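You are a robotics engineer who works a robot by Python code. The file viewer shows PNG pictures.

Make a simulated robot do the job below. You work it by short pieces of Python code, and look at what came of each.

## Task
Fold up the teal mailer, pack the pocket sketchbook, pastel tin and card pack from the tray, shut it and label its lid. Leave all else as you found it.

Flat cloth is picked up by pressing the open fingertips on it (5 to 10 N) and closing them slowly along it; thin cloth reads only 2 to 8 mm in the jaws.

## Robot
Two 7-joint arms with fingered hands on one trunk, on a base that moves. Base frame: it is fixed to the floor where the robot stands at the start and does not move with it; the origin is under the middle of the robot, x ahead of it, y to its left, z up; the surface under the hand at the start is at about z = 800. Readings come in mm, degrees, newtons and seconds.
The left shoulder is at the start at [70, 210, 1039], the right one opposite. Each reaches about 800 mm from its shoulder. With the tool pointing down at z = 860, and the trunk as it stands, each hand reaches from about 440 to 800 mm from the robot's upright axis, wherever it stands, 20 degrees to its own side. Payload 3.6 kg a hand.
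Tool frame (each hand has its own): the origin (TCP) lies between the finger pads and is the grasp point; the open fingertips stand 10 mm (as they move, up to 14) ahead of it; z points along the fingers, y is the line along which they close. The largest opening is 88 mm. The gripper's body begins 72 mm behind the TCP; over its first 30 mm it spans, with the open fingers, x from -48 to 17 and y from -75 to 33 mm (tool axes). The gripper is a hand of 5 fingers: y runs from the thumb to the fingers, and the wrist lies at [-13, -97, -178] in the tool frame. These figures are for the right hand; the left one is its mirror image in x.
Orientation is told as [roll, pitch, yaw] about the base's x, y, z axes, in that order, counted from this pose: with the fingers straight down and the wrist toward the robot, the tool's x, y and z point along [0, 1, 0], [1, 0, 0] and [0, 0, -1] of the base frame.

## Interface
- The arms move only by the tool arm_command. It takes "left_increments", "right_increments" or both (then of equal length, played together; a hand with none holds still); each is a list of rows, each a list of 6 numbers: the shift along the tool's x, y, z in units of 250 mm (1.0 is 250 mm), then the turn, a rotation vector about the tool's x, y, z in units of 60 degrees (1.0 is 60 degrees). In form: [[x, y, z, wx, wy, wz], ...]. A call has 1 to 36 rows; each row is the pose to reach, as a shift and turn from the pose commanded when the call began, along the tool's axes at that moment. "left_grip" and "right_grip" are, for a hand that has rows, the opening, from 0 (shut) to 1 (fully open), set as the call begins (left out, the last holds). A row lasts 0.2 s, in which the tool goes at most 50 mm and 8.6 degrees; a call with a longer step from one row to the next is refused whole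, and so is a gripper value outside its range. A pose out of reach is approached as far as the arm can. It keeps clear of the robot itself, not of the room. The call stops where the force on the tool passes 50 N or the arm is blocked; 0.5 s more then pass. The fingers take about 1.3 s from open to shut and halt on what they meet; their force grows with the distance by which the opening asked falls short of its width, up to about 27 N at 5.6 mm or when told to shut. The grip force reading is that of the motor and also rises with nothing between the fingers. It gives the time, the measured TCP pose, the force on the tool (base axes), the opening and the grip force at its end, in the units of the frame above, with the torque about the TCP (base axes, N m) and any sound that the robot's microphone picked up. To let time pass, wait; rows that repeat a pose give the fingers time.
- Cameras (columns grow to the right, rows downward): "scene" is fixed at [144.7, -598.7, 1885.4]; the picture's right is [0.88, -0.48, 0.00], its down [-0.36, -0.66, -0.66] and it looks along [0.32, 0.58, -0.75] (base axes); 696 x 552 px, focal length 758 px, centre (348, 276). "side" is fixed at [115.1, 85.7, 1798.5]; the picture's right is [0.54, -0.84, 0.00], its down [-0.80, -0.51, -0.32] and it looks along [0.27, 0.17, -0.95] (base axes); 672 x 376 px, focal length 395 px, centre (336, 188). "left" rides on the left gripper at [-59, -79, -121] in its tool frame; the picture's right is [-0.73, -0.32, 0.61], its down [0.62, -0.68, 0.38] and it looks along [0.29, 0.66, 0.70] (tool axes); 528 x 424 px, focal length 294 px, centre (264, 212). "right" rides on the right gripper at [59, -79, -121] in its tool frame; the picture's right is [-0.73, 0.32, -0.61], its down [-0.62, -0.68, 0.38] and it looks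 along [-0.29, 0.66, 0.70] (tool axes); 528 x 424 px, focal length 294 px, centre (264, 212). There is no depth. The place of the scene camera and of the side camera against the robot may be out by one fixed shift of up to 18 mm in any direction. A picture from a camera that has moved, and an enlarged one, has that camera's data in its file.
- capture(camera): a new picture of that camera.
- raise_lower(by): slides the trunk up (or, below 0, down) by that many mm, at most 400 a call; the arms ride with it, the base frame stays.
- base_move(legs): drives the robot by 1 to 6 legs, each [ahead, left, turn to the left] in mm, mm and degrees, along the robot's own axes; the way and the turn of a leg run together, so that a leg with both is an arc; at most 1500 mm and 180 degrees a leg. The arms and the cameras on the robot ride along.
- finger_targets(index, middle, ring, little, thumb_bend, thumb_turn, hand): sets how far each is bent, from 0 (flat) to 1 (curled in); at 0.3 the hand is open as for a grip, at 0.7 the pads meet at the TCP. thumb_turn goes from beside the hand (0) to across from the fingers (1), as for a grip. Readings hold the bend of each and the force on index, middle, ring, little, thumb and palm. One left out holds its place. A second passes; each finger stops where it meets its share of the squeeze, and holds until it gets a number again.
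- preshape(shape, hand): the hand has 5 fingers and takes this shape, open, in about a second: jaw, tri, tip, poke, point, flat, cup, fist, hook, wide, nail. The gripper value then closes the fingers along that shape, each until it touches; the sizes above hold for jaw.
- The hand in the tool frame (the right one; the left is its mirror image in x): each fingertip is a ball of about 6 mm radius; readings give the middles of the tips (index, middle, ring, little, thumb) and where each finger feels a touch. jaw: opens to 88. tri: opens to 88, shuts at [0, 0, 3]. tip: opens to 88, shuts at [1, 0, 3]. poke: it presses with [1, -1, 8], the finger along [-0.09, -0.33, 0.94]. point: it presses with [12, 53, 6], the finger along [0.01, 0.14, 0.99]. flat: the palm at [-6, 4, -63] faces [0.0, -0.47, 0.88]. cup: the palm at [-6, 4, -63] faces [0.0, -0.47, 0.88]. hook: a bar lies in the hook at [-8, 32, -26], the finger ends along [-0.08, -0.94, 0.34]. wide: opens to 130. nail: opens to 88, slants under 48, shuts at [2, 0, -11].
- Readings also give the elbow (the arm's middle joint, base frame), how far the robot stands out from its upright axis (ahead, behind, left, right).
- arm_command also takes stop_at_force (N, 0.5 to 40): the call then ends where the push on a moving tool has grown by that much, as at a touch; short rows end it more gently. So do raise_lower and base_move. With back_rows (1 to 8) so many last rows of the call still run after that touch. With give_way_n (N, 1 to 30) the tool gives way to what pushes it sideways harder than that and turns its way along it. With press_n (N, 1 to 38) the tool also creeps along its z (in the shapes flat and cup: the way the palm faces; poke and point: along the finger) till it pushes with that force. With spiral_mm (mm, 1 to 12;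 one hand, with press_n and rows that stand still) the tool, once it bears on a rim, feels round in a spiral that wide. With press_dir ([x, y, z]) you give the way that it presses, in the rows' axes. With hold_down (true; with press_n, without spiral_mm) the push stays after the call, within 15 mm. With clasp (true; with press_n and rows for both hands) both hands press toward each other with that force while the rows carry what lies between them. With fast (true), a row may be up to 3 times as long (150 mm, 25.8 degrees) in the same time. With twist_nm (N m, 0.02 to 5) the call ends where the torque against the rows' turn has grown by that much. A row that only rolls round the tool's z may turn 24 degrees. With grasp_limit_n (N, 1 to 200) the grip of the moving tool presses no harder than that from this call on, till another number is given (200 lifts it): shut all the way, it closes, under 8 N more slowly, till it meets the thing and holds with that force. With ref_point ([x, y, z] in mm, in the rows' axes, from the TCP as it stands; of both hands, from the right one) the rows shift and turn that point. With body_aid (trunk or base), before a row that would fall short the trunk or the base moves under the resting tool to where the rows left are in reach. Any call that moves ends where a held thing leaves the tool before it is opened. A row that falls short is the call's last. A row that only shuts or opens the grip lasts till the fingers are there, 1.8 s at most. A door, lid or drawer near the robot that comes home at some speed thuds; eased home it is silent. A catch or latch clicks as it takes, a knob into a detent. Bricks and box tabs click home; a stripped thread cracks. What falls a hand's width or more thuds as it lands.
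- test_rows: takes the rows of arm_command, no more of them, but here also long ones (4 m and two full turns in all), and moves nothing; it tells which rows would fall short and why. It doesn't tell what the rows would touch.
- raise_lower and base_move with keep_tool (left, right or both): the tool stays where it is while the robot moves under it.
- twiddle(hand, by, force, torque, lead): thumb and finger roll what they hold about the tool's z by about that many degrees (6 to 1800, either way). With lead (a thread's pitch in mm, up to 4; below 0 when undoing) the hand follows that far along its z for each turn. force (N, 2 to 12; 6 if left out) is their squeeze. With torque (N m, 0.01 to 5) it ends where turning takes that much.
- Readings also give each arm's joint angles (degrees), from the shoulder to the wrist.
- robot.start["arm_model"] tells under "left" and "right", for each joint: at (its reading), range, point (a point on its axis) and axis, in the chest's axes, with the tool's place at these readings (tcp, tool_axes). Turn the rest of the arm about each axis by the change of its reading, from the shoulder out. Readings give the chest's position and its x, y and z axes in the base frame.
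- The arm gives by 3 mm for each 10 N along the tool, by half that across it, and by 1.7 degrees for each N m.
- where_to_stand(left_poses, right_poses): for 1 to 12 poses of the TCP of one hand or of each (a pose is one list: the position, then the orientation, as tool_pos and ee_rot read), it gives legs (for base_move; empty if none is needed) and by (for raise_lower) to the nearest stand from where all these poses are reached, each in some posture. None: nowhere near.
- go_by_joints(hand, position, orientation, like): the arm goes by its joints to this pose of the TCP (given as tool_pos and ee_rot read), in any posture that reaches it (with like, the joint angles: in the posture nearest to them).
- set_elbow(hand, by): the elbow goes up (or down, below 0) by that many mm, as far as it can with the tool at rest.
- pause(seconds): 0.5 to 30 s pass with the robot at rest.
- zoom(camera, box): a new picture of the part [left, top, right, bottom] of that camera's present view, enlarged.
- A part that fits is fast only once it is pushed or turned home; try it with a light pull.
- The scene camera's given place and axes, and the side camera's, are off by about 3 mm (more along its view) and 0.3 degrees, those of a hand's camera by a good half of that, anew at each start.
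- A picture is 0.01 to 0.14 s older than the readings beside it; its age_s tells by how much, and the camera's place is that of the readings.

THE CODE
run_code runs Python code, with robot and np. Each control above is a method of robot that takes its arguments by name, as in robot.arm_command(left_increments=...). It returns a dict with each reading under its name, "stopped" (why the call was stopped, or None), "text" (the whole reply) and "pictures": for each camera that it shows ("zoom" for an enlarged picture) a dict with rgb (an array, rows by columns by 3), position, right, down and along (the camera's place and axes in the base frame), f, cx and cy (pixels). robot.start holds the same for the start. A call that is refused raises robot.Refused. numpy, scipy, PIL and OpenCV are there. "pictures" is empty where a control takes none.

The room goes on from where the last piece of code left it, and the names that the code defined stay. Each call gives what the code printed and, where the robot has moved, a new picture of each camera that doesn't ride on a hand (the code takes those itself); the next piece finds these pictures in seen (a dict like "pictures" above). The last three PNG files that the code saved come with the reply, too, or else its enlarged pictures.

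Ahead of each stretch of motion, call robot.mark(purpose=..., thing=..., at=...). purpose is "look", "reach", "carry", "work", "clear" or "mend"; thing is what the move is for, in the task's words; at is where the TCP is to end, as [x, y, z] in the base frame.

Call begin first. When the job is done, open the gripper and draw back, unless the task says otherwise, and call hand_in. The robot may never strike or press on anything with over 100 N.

Request:
begin()

```text
The code runs in /workdir/runs/start0.
clock: 0.0
left_tool_pos: [511.8, 248.3, 942.1]
left_ee_rot: [-0.1, 0.1, 0.1]
left_wrist_force: [-0.5, -0.1, 0.9]
left_wrist_torque: [0.02, -0.02, 0.01]
left_finger_gap: 87.6
left_finger_force: 0.2
left_shape: jaw
left_bend: [0.3, 0.3, 0.3, 0.3, 0.3, 0.97]
left_finger forces: [0.0, 0.0, 0.0, 0.1, 0.0, 0.0]
left_fingertips: [[-4.8, 48.6, 2.6], [9.3, 49.9, 2.9], [23.2, 50.2, 0.0], [35.7, 47.7, -16.1], [-0.5, -50.2, 1.3]]
left_joint angles: [91.9, 64.6, -76.5, 118.8, 68.1, -80.9, 54.2]
left_elbow: [225.1, 476.3, 1051.2]
right_tool_pos: [537.1, -222.0, 985.9]
right_ee_rot: [-0.1, 0.1, 0.0]
right_wrist_force: [0.5, 0.3, 0.4]
right_wrist_torque: [-0.01, 0.01, -0.03]
right_finger_gap: 87.8
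right_finger_force: 0.0
right_shape: jaw
right_bend: [0.3, 0.3, 0.3, 0.3, 0.3, 0.97]
right_finger forces: [0.0, 0.1, 0.1, 0.1, 0.1, 0.1]
right_fingertips: [[4.5, 48.9, 2.7], [-8.9, 50.7, 3.9], [-22.6, 50.0, 0.2], [-36.1, 48.2, -16.2], [-0.9, -49.5, 0.7]]
right_joint angles: [105.9, 56.8, -86.3, 110.6, -105.9, 80.9, -125.4]
right_elbow: [256.4, -453.5, 1093.9]
trunk travel left (down, up): [-575.0, 365.0]
robot x, y, heading: [1.2, 2.8, -0.1]
stands out: [601.0, 267.0, 545.0, 518.0]
chest position: [3.0, 0.8, 1038.5]
chest axes: [[1.0, 0.0, -0.0027], [0.0, 1.0, -0.0001], [0.0027, 0.0001, 1.0]]
at 0 s; pictures: scene, side
```

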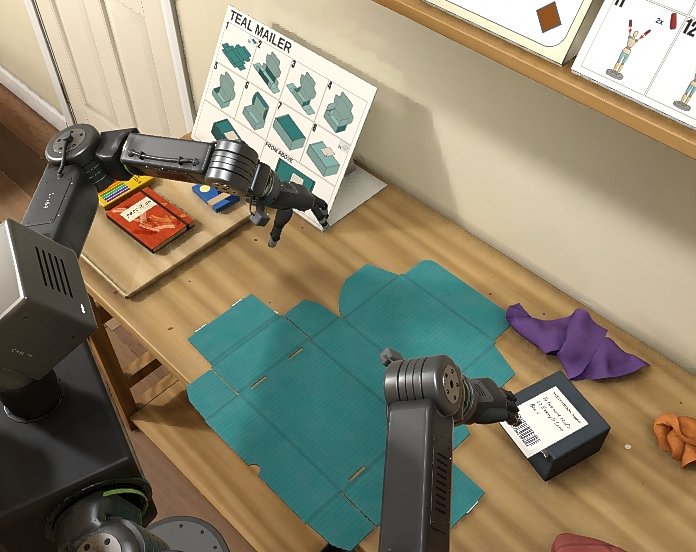

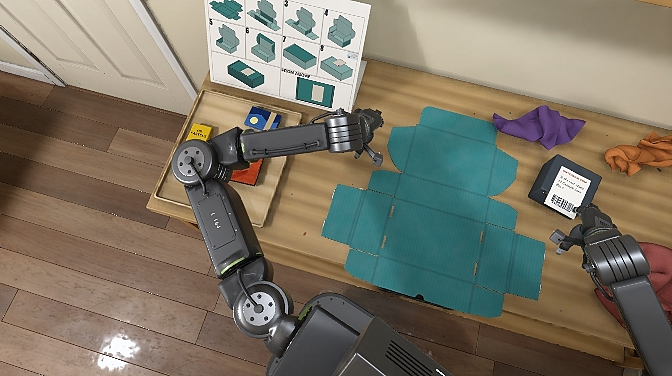

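```python
from PIL import Image
import os
print(robot.start.keys())
def save(p,name):
    Image.fromarray(np.asarray(p['rgb']).astype('uint8')).save(name)
r=robot.zoom(camera='side',box=[200,0,380,115]); save(r['pictures']['zoom'],'a.png'); print(r['pictures']['zoom']['rgb'].shape)
r=robot.zoom(camera='scene',box=[180,0,390,200]); save(r['pictures']['zoom'],'b.png'); print(r['pictures']['zoom']['rgb'].shape)
r=robot.zoom(camera='side',box=[310,95,560,330]); save(r['pictures']['zoom'],'c.png')
print(r['text'])
```

```text
dict_keys(['stopped', 'text', 'clock', 'left_tool_pos', 'left_ee_rot', 'left_wrist_force', 'left_wrist_torque', 'left_finger_gap', 'left_finger_force', 'left_shape', 'left_bend', 'left_finger forces', 'left_fingertips', 'left_joint angles', 'left_elbow', 'right_tool_pos', 'right_ee_rot', 'right_wrist_force', 'right_wrist_torque', 'right_finger_gap', 'right_finger_force', 'right_shape', 'right_bend', 'right_finger forces', 'right_fingertips', 'right_joint angles', 'right_elbow', 'trunk travel left (down, up)', 'robot x, y, heading', 'stands out', 'chest position', 'chest axes', 'pictures', 'arm_model'])
(376, 672, 3)
(552, 696, 3)
1.60 times; it has an f, cx and cy of its own
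at 0 s; pictures: a.png, b.png, c.png
```

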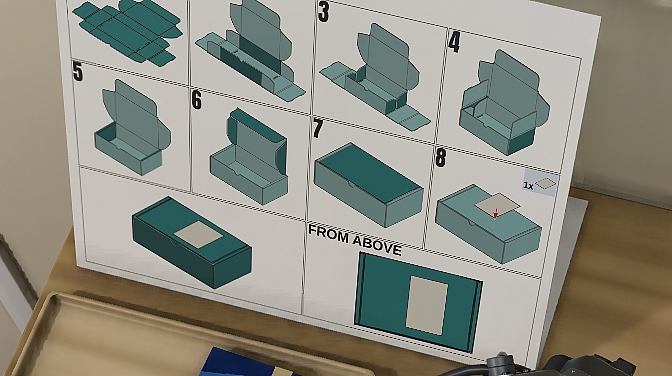

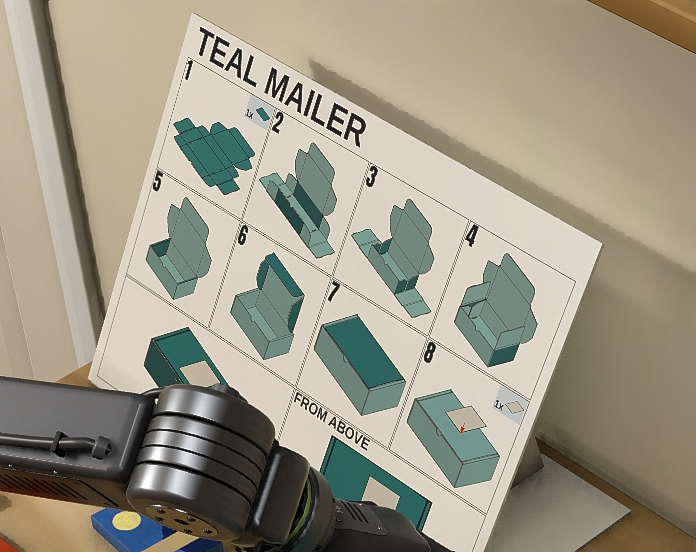

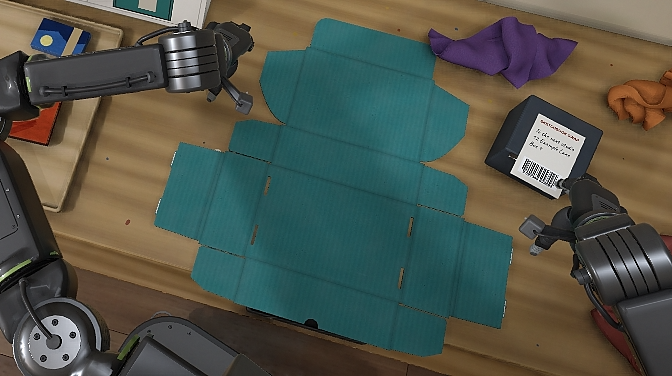

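```python
r=robot.zoom(camera='scene',box=[225,30,325,125]); save(r['pictures']['zoom'],'a.png')
r=robot.zoom(camera='side',box=[250,0,360,62]); save(r['pictures']['zoom'],'b.png')
r=robot.zoom(camera='side',box=[205,10,315,72]); save(r['pictures']['zoom'],'c.png')
```

```text
at 0 s; pictures: a.png, b.png, c.png
```

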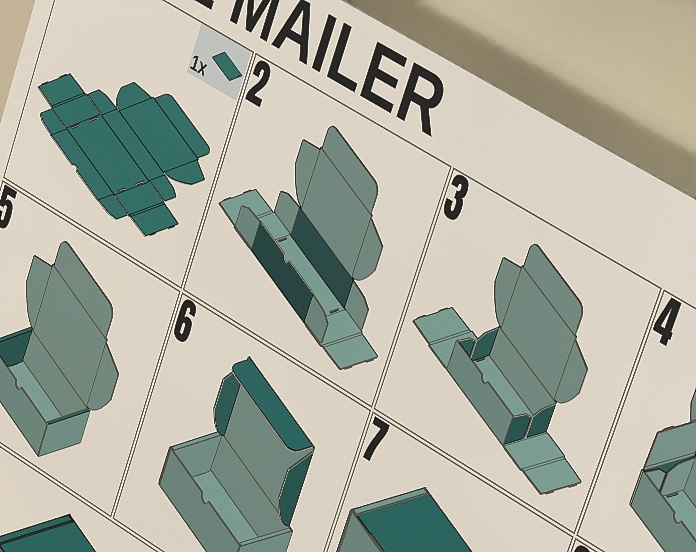

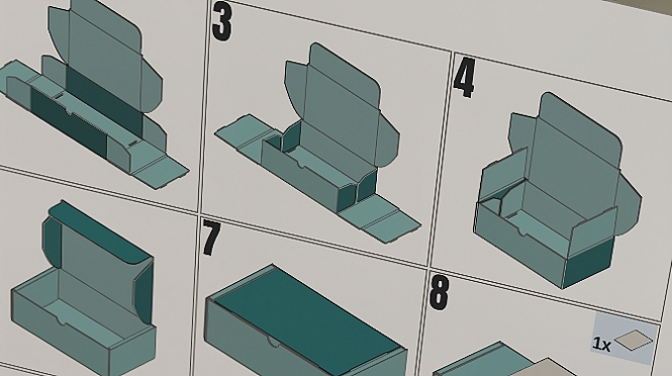

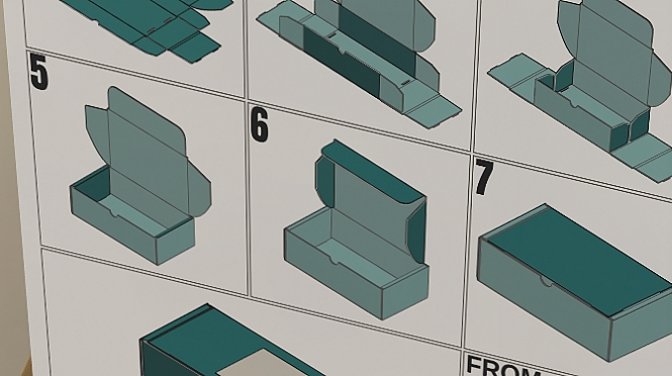

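```python
def Z(cam,box,name=None):
    r=robot.zoom(camera=cam,box=box); p=r['pictures']['zoom']
    if name: save(p,name)
    return p
def ray(p,u,v):
    d=np.array(p['along'])+np.array(p['right'])*(u-p['cx'])/p['f']+np.array(p['down'])*(v-p['cy'])/p['f']
    return np.array(p['position'],float),d/np.linalg.norm(d)
def onz(p,u,v,z):
    o,d=ray(p,u,v); return o+d*(z-o[2])/d[2]
def proj(p,X):
    X=np.asarray(X,float)-np.array(p['position']); 
    zz=X@np.array(p['along'])
    return np.stack([p['cx']+p['f']*(X@np.array(p['right']))/zz, p['cy']+p['f']*(X@np.array(p['down']))/zz],-1)
def tri(*obs):
    A=np.zeros((3,3));b=np.zeros(3);rs=[]
    for p,u,v in obs:
        o,d=ray(p,u,v); M=np.eye(3)-np.outer(d,d); A+=M;b+=M@o; rs.append((o,M))
    X=np.linalg.solve(A,b)
    return X,[float(np.linalg.norm(M@(X-o))) for o,M in rs]
import cv2
def ortho(p,x0,x1,y0,y1,z,s=2.0):
    # image up = +x, right = -y
    xs=np.arange(x1,x0,-1/s); ys=np.arange(y1,y0,-1/s)
    XX,YY=np.meshgrid(xs,ys,indexing='ij')
    uv=proj(p,np.stack([XX,YY,np.full_like(XX,z)],-1)).astype('float32')
    return cv2.remap(np.asarray(p['rgb']).astype('uint8'),uv[...,0]-0.5,uv[...,1]-0.5,cv2.INTER_CUBIC)
S0=robot.start['pictures']
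for k,p in S0.items(): print(k,{a:(np.round(b,4).tolist() if a!='rgb' else None) for a,b in p.items() if a!='rgb' and not isinstance(b,str)})
pa=Z('side',[315,160,435,310],'a.png')
pb=Z('side',[430,180,560,325],'b.png')
pc=Z('side',[375,95,530,215],'c.png')
print(robot.start['arm_model'])
```

```text
scene {'position': [144.7, -598.7, 1885.4], 'right': [0.8769, -0.4807, 0.0], 'down': [-0.3629, -0.6619, -0.6559], 'along': [0.3153, 0.5752, -0.7548], 'f': 758.3, 'cx': 348.0, 'cy': 276.0, 'age_s': 0.039}
right {'position': [457.4, -161.7, 1106.7], 'right': [0.323, -0.7246, 0.6088], 'down': [-0.6808, -0.6247, -0.3825], 'along': [0.6575, -0.2909, -0.6951], 'f': 293.6, 'cx': 264.0, 'cy': 212.0, 'age_s': 0.04}
left {'position': [434.1, 188.4, 1061.6], 'right': [-0.3224, -0.7277, -0.6054], 'down': [-0.6822, 0.622, -0.3843], 'along': [0.6562, 0.2891, -0.697], 'f': 293.6, 'cx': 264.0, 'cy': 212.0, 'age_s': 0.022}
side {'position': [115.1, 85.7, 1798.5], 'right': [0.537, -0.8436, 0.0], 'down': [-0.7983, -0.5082, -0.3233], 'along': [0.2727, 0.1736, -0.9463], 'f': 395.2, 'cx': 336.0, 'cy': 188.0, 'age_s': 0.046}
{'left': {'at': [91.91, 64.65, -76.5, 118.75, 68.15, -80.89, 54.22], 'range': [[-66.0, 170.0], [-23.0, 147.0], [-147.0, 147.0], [2.0, 144.0], [-164.0, 164.0], [-81.0, 81.0], [-172.0, 172.0]], 'point': [[67.2, 142.2, 0.3], [67.2, 210.2, 0.4], [106.6, 293.3, 1.8], [223.8, 475.3, 12.8], [298.8, 418.0, 37.9], [409.0, 259.6, 82.4], [442.3, 259.6, 38.6]], 'axis': [[0.0, -1.0, -0.0001], [-0.036, -0.0001, 0.9994], [-0.4279, -0.9037, -0.0155], [0.2458, -0.0998, -0.9642], [-0.5567, 0.7998, -0.2247], [-0.645, -0.5866, -0.4897], [-0.605, 0.0005, 0.7962]], 'slides': [False, False, False, False, False, False, False], 'tcp': [506.6, 246.8, -95.1], 'tool_axes': [[-0.0015, 1.0, -0.0018], [1.0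, 0.0015, 0.004], [0.004, -0.0018, -1.0]]}, 'right': {'at': [105.89, 56.81, -86.35, 110.55, -105.89, 80.92, -125.38], 'range': [[-66.0, 170.0], [-23.0, 147.0], [-147.0, 147.0], [2.0, 144.0], [-164.0, 164.0], [-81.0, 81.0], [-172.0, 172.0]], 'point': [[67.2, -142.5, 0.3], [67.2, -210.4, 0.3], [115.7, -287.4, 14.2], [251.5, -451.2, 55.2], [325.1, -393.4, 82.8], [434.1, -233.9, 126.5], [467.4, -233.9, 82.7]], 'axis': [[0.0, -1.0, -0.0001], [0.2764, 0.0001, -0.9611], [0.5261, -0.8369, 0.1512], [-0.327, -0.035, 0.9444], [0.5503, 0.8053, 0.2204], [-0.6493, 0.5788, -0.4934], [0.6052, 0.0003, -0.7961]], 'slides': [False, False, False, False, False, False, False], 'tcp': [531.7, -221.3, -50.9], 'tool_axes': [[-0.0005, 1.0, 0.0], [1.0, 0.0005, 0.0043], [0.0043, 0.0, -1.0]]}}
at 0 s; pictures: a.png, b.png, c.png
```

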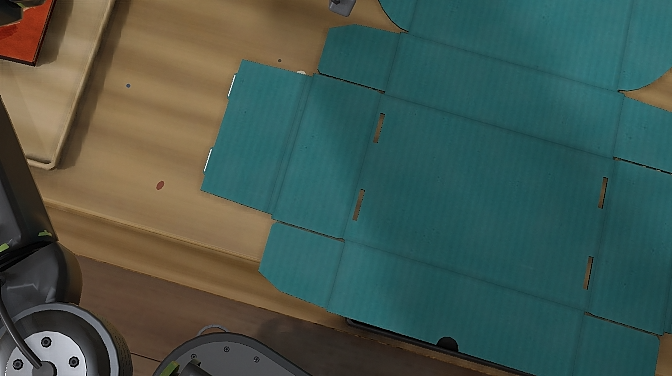

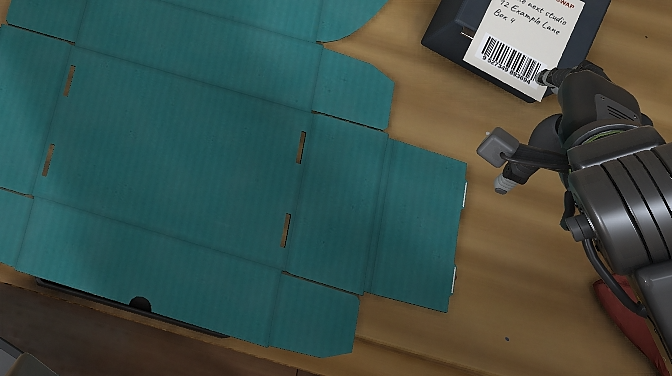

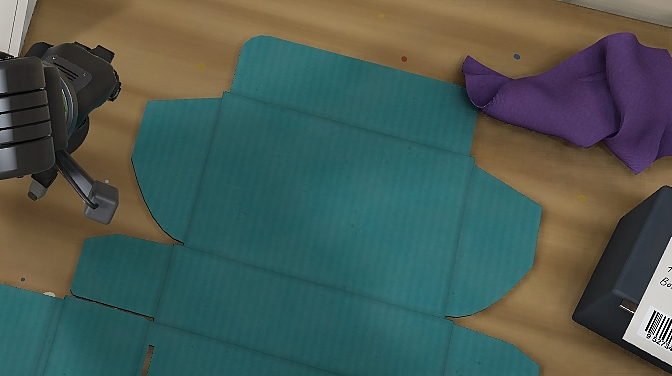

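```python
from PIL import ImageDraw
def grid(img,x0,x1,y0,y1,s,step=50):
    im=Image.fromarray(img); d=ImageDraw.Draw(im)
    for x in range(int(np.ceil(x0/step)*step),int(x1),step):
        v=(x1-x)*s; d.line([(0,v),(im.width,v)],fill=(255,255,0),width=1); d.text((2,v),str(x),fill=(255,255,255))
    for y in range(int(np.ceil(y0/step)*step),int(y1),step):
        u=(y1-y)*s; d.line([(u,0),(u,im.height)],fill=(255,255,0),width=1); d.text((u+2,2),str(y),fill=(255,255,255))
    return im
ps=Z('side',[130,0,672,340])
pS=robot.capture(camera='side')['pictures']['side']; pC=robot.capture(camera='scene')['pictures']['scene']
grid(ortho(pS,50,1000,-600,750,800,0.9),50,1000,-600,750,0.9,100).save('a.png')
grid(ortho(pC,50,1000,-600,750,800,0.9),50,1000,-600,750,0.9,100).save('b.png')
save(S0['right'],'r.png')
Image.fromarray(np.hstack([S0['left']['rgb'],S0['right']['rgb']])).save('c.png')
```

```text
at 0 s; pictures: b.png, r.png, c.png
```

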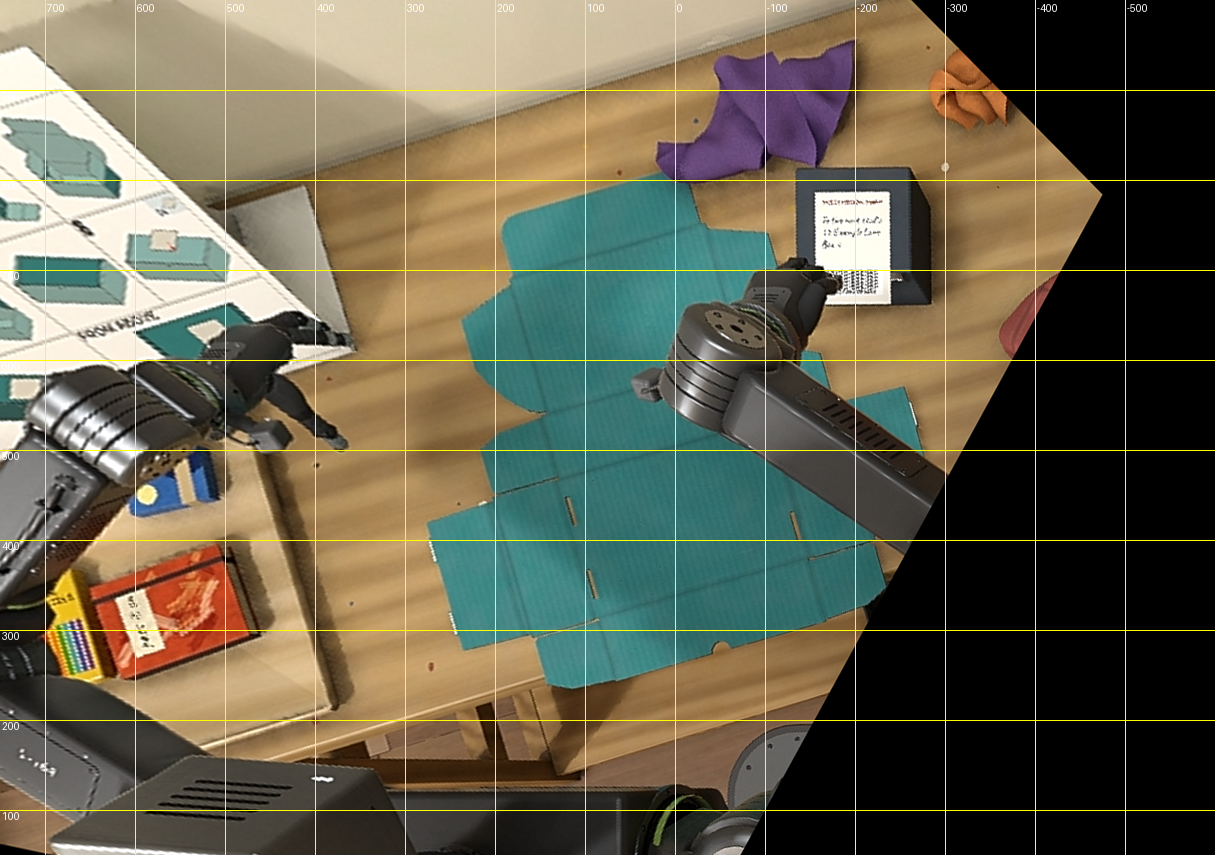

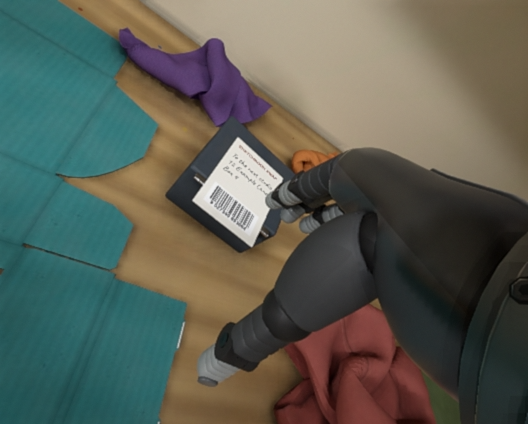

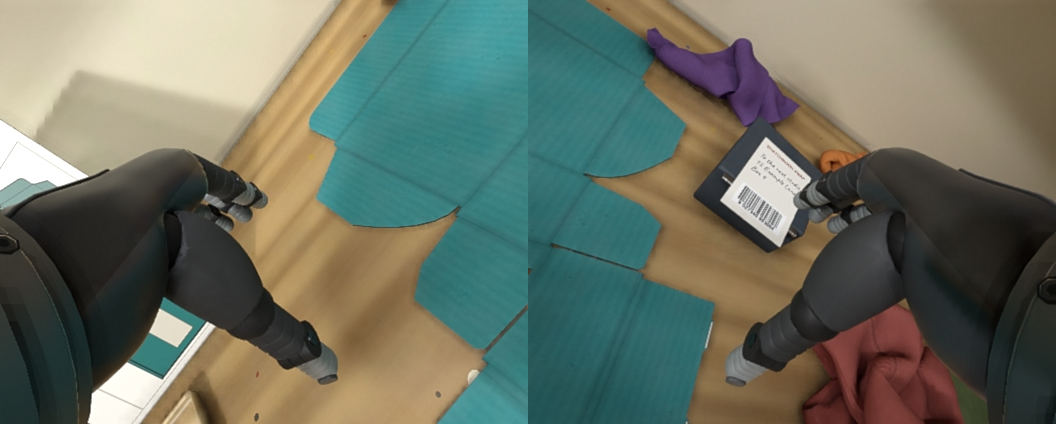

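```python
p1=Z('right',[90,0,290,160],'a.png')
p2=Z('right',[150,110,300,260],'b.png')
p3=Z('scene',[80,150,270,305],'c.png')
```

```text
at 0 s; pictures: a.png, b.png, c.png
```

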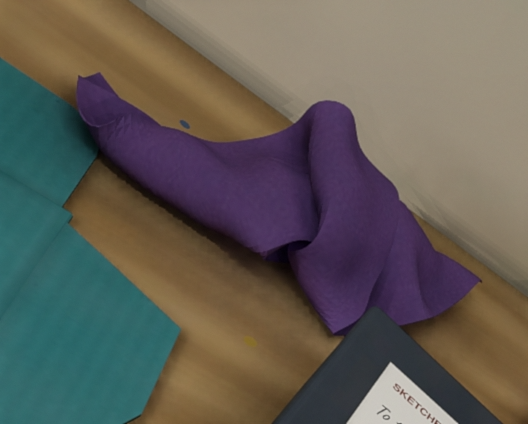

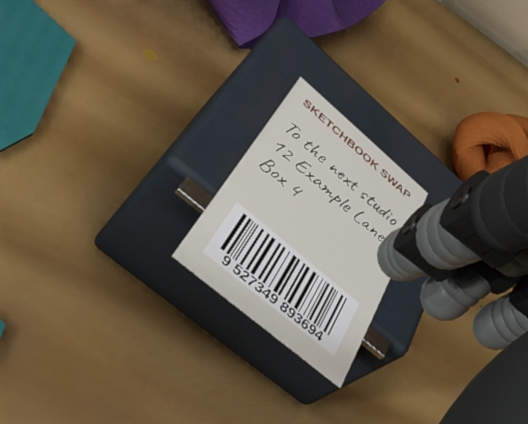

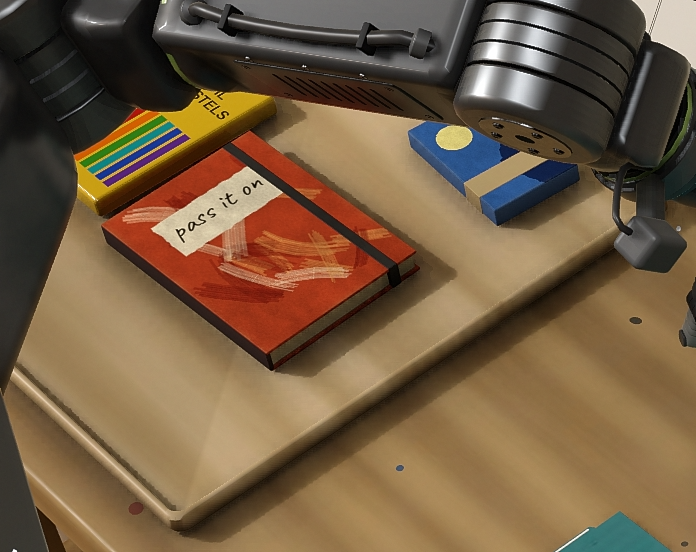

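```python
p4=Z('scene',[490,360,630,490],'a.png')
p5=Z('side',[510,145,640,230],'b.png')
p6=Z('scene',[170,330,420,552],'c.png')
```

```text
at 0 s; pictures: a.png, b.png, c.png
```

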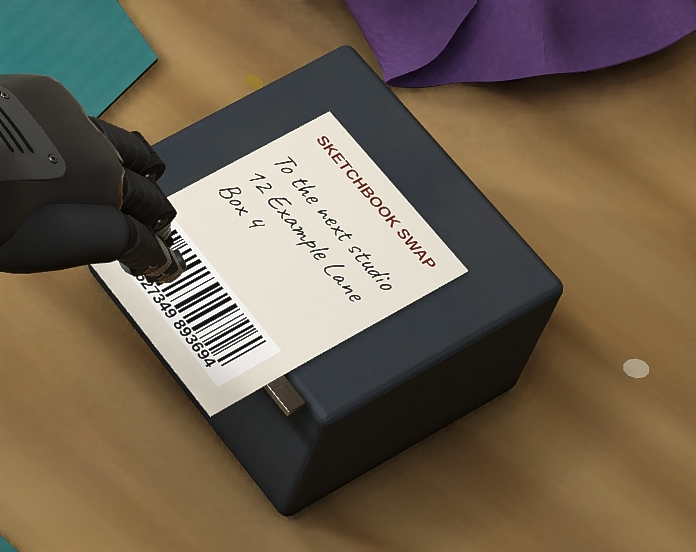

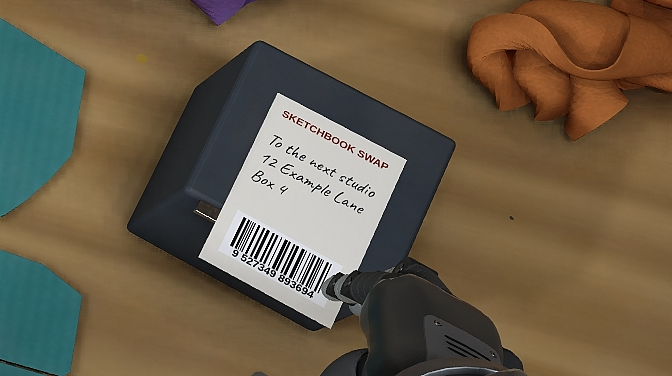

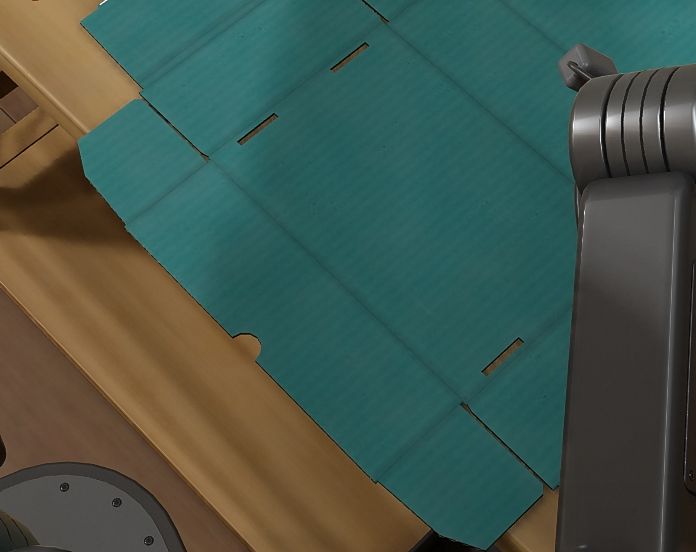

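```python
def hires(cam,box,k=3):
    # mosaic of zooms -> one virtual camera with k times the resolution
    base=robot.capture(camera=cam)['pictures'][cam]
    H,W=base['rgb'].shape[:2]
    l,t,r_,b=box
    out=np.zeros((int((b-t)*k),int((r_-l)*k),3),np.uint8)
    w,h=W/k,H/k
    nx=int(np.ceil((r_-l)/(w*0.97))); ny=int(np.ceil((b-t)/(h*0.97)))
    V=dict(base); V['f']=base['f']*k; V['cx']=(base['cx']-l)*k; V['cy']=(base['cy']-t)*k
    uu,vv=np.meshgrid(np.arange(out.shape[1])+0.5,np.arange(out.shape[0])+0.5)
    D=np.array(V['along'])+((uu-V['cx'])/V['f'])[...,None]*np.array(V['right'])+((vv-V['cy'])/V['f'])[...,None]*np.array(V['down'])
    for x in (np.linspace(l,r_-w,nx) if nx>1 else [min(max(0,(l+r_-w)/2),W-w)]):
        for y in (np.linspace(t,b-h,ny) if ny>1 else [min(max(0,(t+b-h)/2),H-h)]):
            p=Z(cam,[float(x),float(y),float(x+w),float(y+h)])
            uv=proj(p,np.array(p['position'])+D*1000).astype('float32')
            m=(uv[...,0]>=0.5)&(uv[...,0]<=W-0.5)&(uv[...,1]>=0.5)&(uv[...,1]<=H-0.5)
            im=cv2.remap(np.asarray(p['rgb']).astype('uint8'),uv[...,0]-0.5,uv[...,1]-0.5,cv2.INTER_LINEAR)
            out[m]=im[m]
    V['rgb']=out
    return V
HS=hires('side',[130,0,672,340],4)
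HC=hires('scene',[60,100,696,552],3)
HL=hires('left',[0,0,528,424],2); HR=hires('right',[0,0,528,424],2)
R=(200,850,-330,330)
grid(ortho(HS,*R,802,1.6),*R,1.6,100).save('a.png')
grid(ortho(HC,*R,802,1.6),*R,1.6,100).save('b.png')
a=ortho(HL,*R,802,1.6); b=ortho(HR,*R,802,1.6); a[:,int(300*1.6):]=b[:,int(300*1.6):]
grid(a,*R,1.6,100).save('c.png')
```

```text
at 0 s; pictures: a.png, b.png, c.png
```

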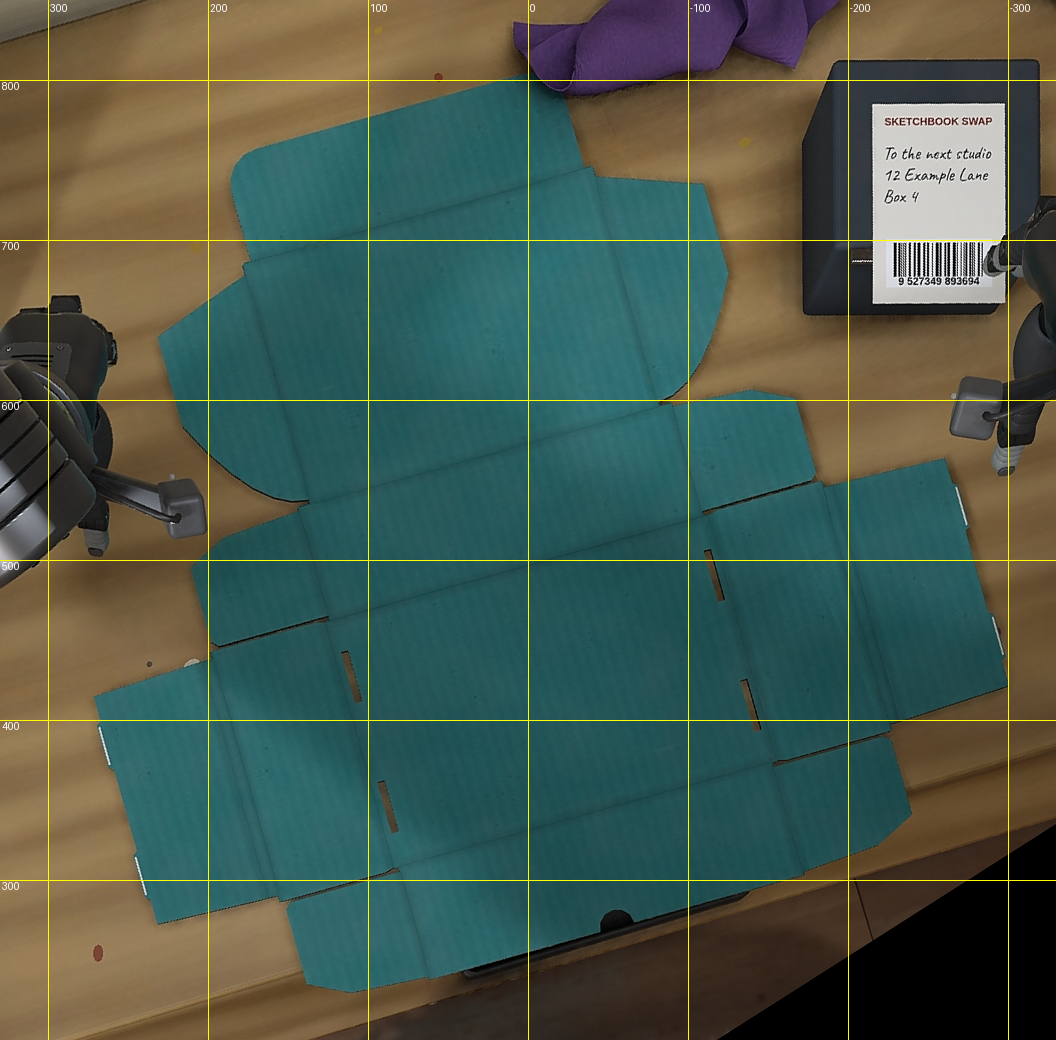

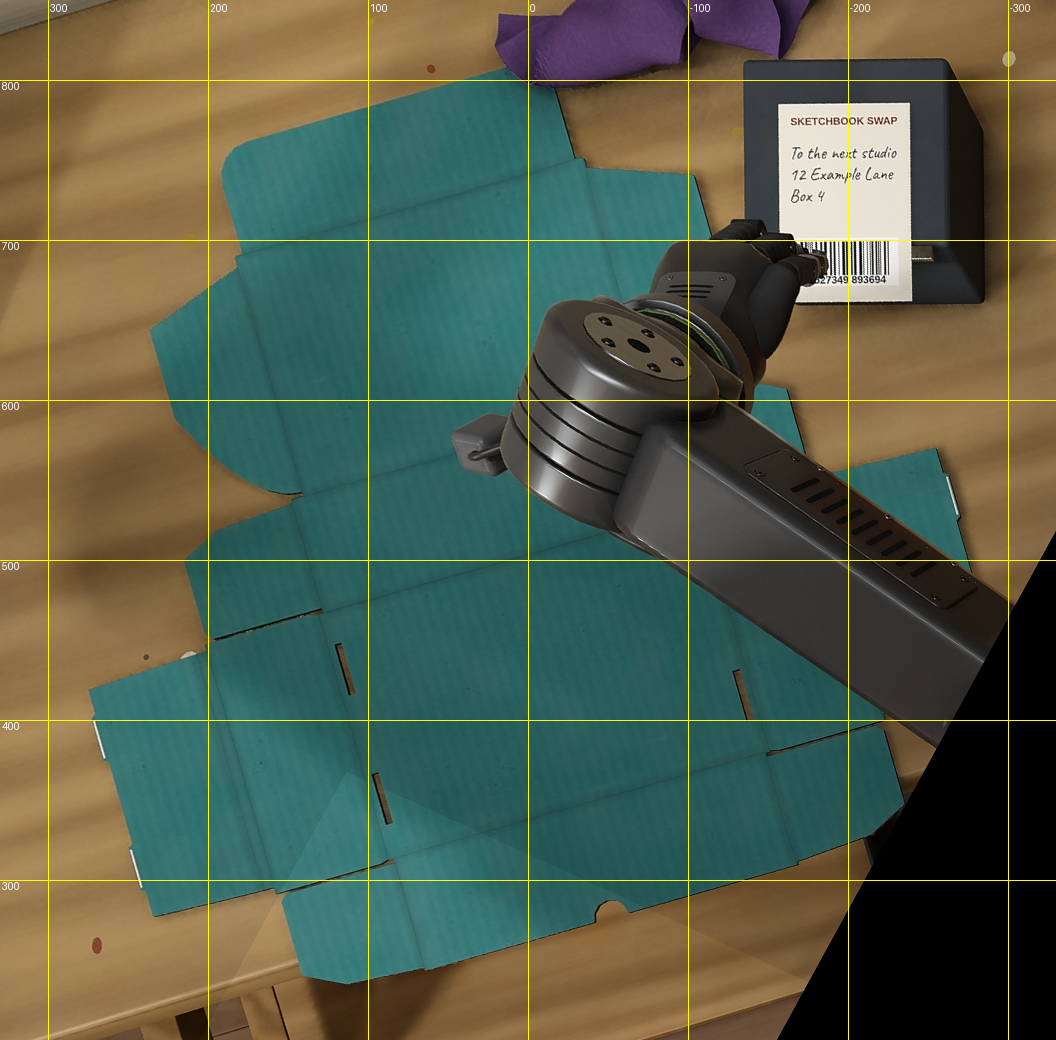

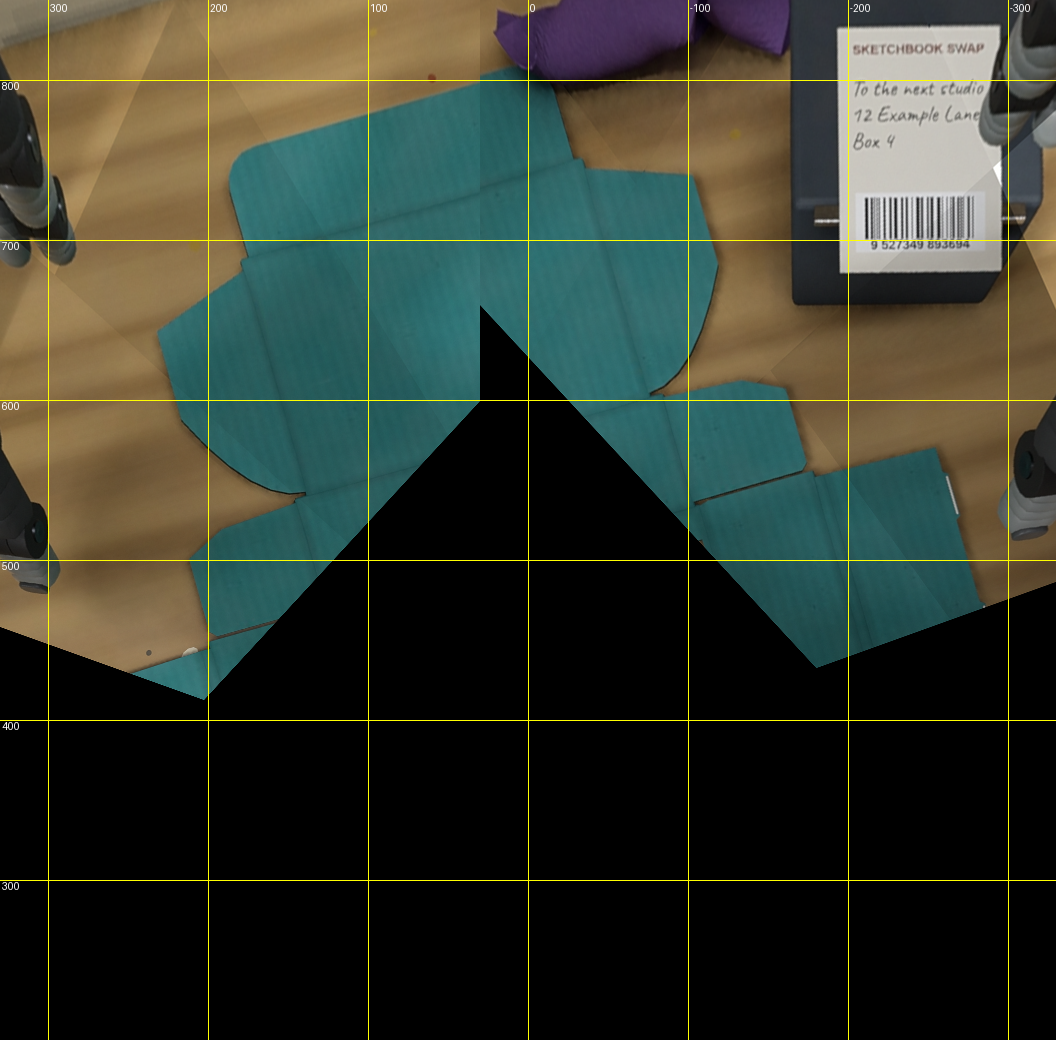

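```python
OFF={'side':np.array([5.5,4.5,0.]),'scene':np.array([0.,-1.,0.]),'left':np.zeros(3),'right':np.zeros(3)}
def fix(p,cam):
    q=dict(p); q['position']=np.array(p['position'],float)+OFF[cam]; return q
class Fr:
    def __init__(s,x,y,a,z=800): s.set(x,y,a,z)
    def set(s,x,y,a,z=800):
        s.o=np.array([x,y,z],float); s.a=a; c,n=np.cos(np.radians(a)),np.sin(np.radians(a)); s.R=np.array([[c,-n,0],[n,c,0],[0,0,1]])
    def w(s,p): return np.asarray(p,float)@s.R.T+s.o
    def l(s,P): return (np.asarray(P,float)-s.o)@s.R
B=Fr(423.6,-11,15.7)
def orthoB(p,F,u0,u1,v0,v1,h,s=2.0,step=50,g=True):
    us=u1-(np.arange(int((u1-u0)*s))+0.5)/s; vs=v1-(np.arange(int((v1-v0)*s))+0.5)/s
    U,V=np.meshgrid(us,vs,indexing='ij')
    uv=proj(p,F.w(np.stack([U,V,np.full_like(U,h)],-1))).astype('float32')
    img=cv2.remap(np.asarray(p['rgb']).astype('uint8'),uv[...,0]-0.5,uv[...,1]-0.5,cv2.INTER_CUBIC)
    im=Image.fromarray(img); d=ImageDraw.Draw(im)
    if g:
      for x in range(int(np.ceil(u0/step)*step),int(u1),step):
        d.text((2,(u1-x)*s-5),str(x),fill=(255,255,255))
        for y in range(int(np.ceil(v0/step)*step),int(v1),step):
            a,b=(v1-y)*s,(u1-x)*s; d.line([(a-3,b),(a+3,b)],fill=(255,255,0)); d.line([(a,b-3),(a,b+3)],fill=(255,255,0))
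      for y in range(int(np.ceil(v0/step)*step),int(v1),step): d.text(((v1-y)*s-8,2),str(y),fill=(255,255,255))
    return im
from PIL import ImageEnhance,ImageOps
im=orthoB(fix(HS,'side'),B,-200,420,-320,320,2,2.0); ImageEnhance.Brightness(im).enhance(1.6).save('a.png')
im=orthoB(fix(HS,'side'),B,-250,550,-620,800,2,1.0); ImageEnhance.Brightness(im).enhance(1.4).save('b.png')
im=orthoB(fix(HC,'scene'),B,-250,550,-620,800,2,1.0); im.save('c.png')
```

```text
at 0 s; pictures: a.png, b.png, c.png
```

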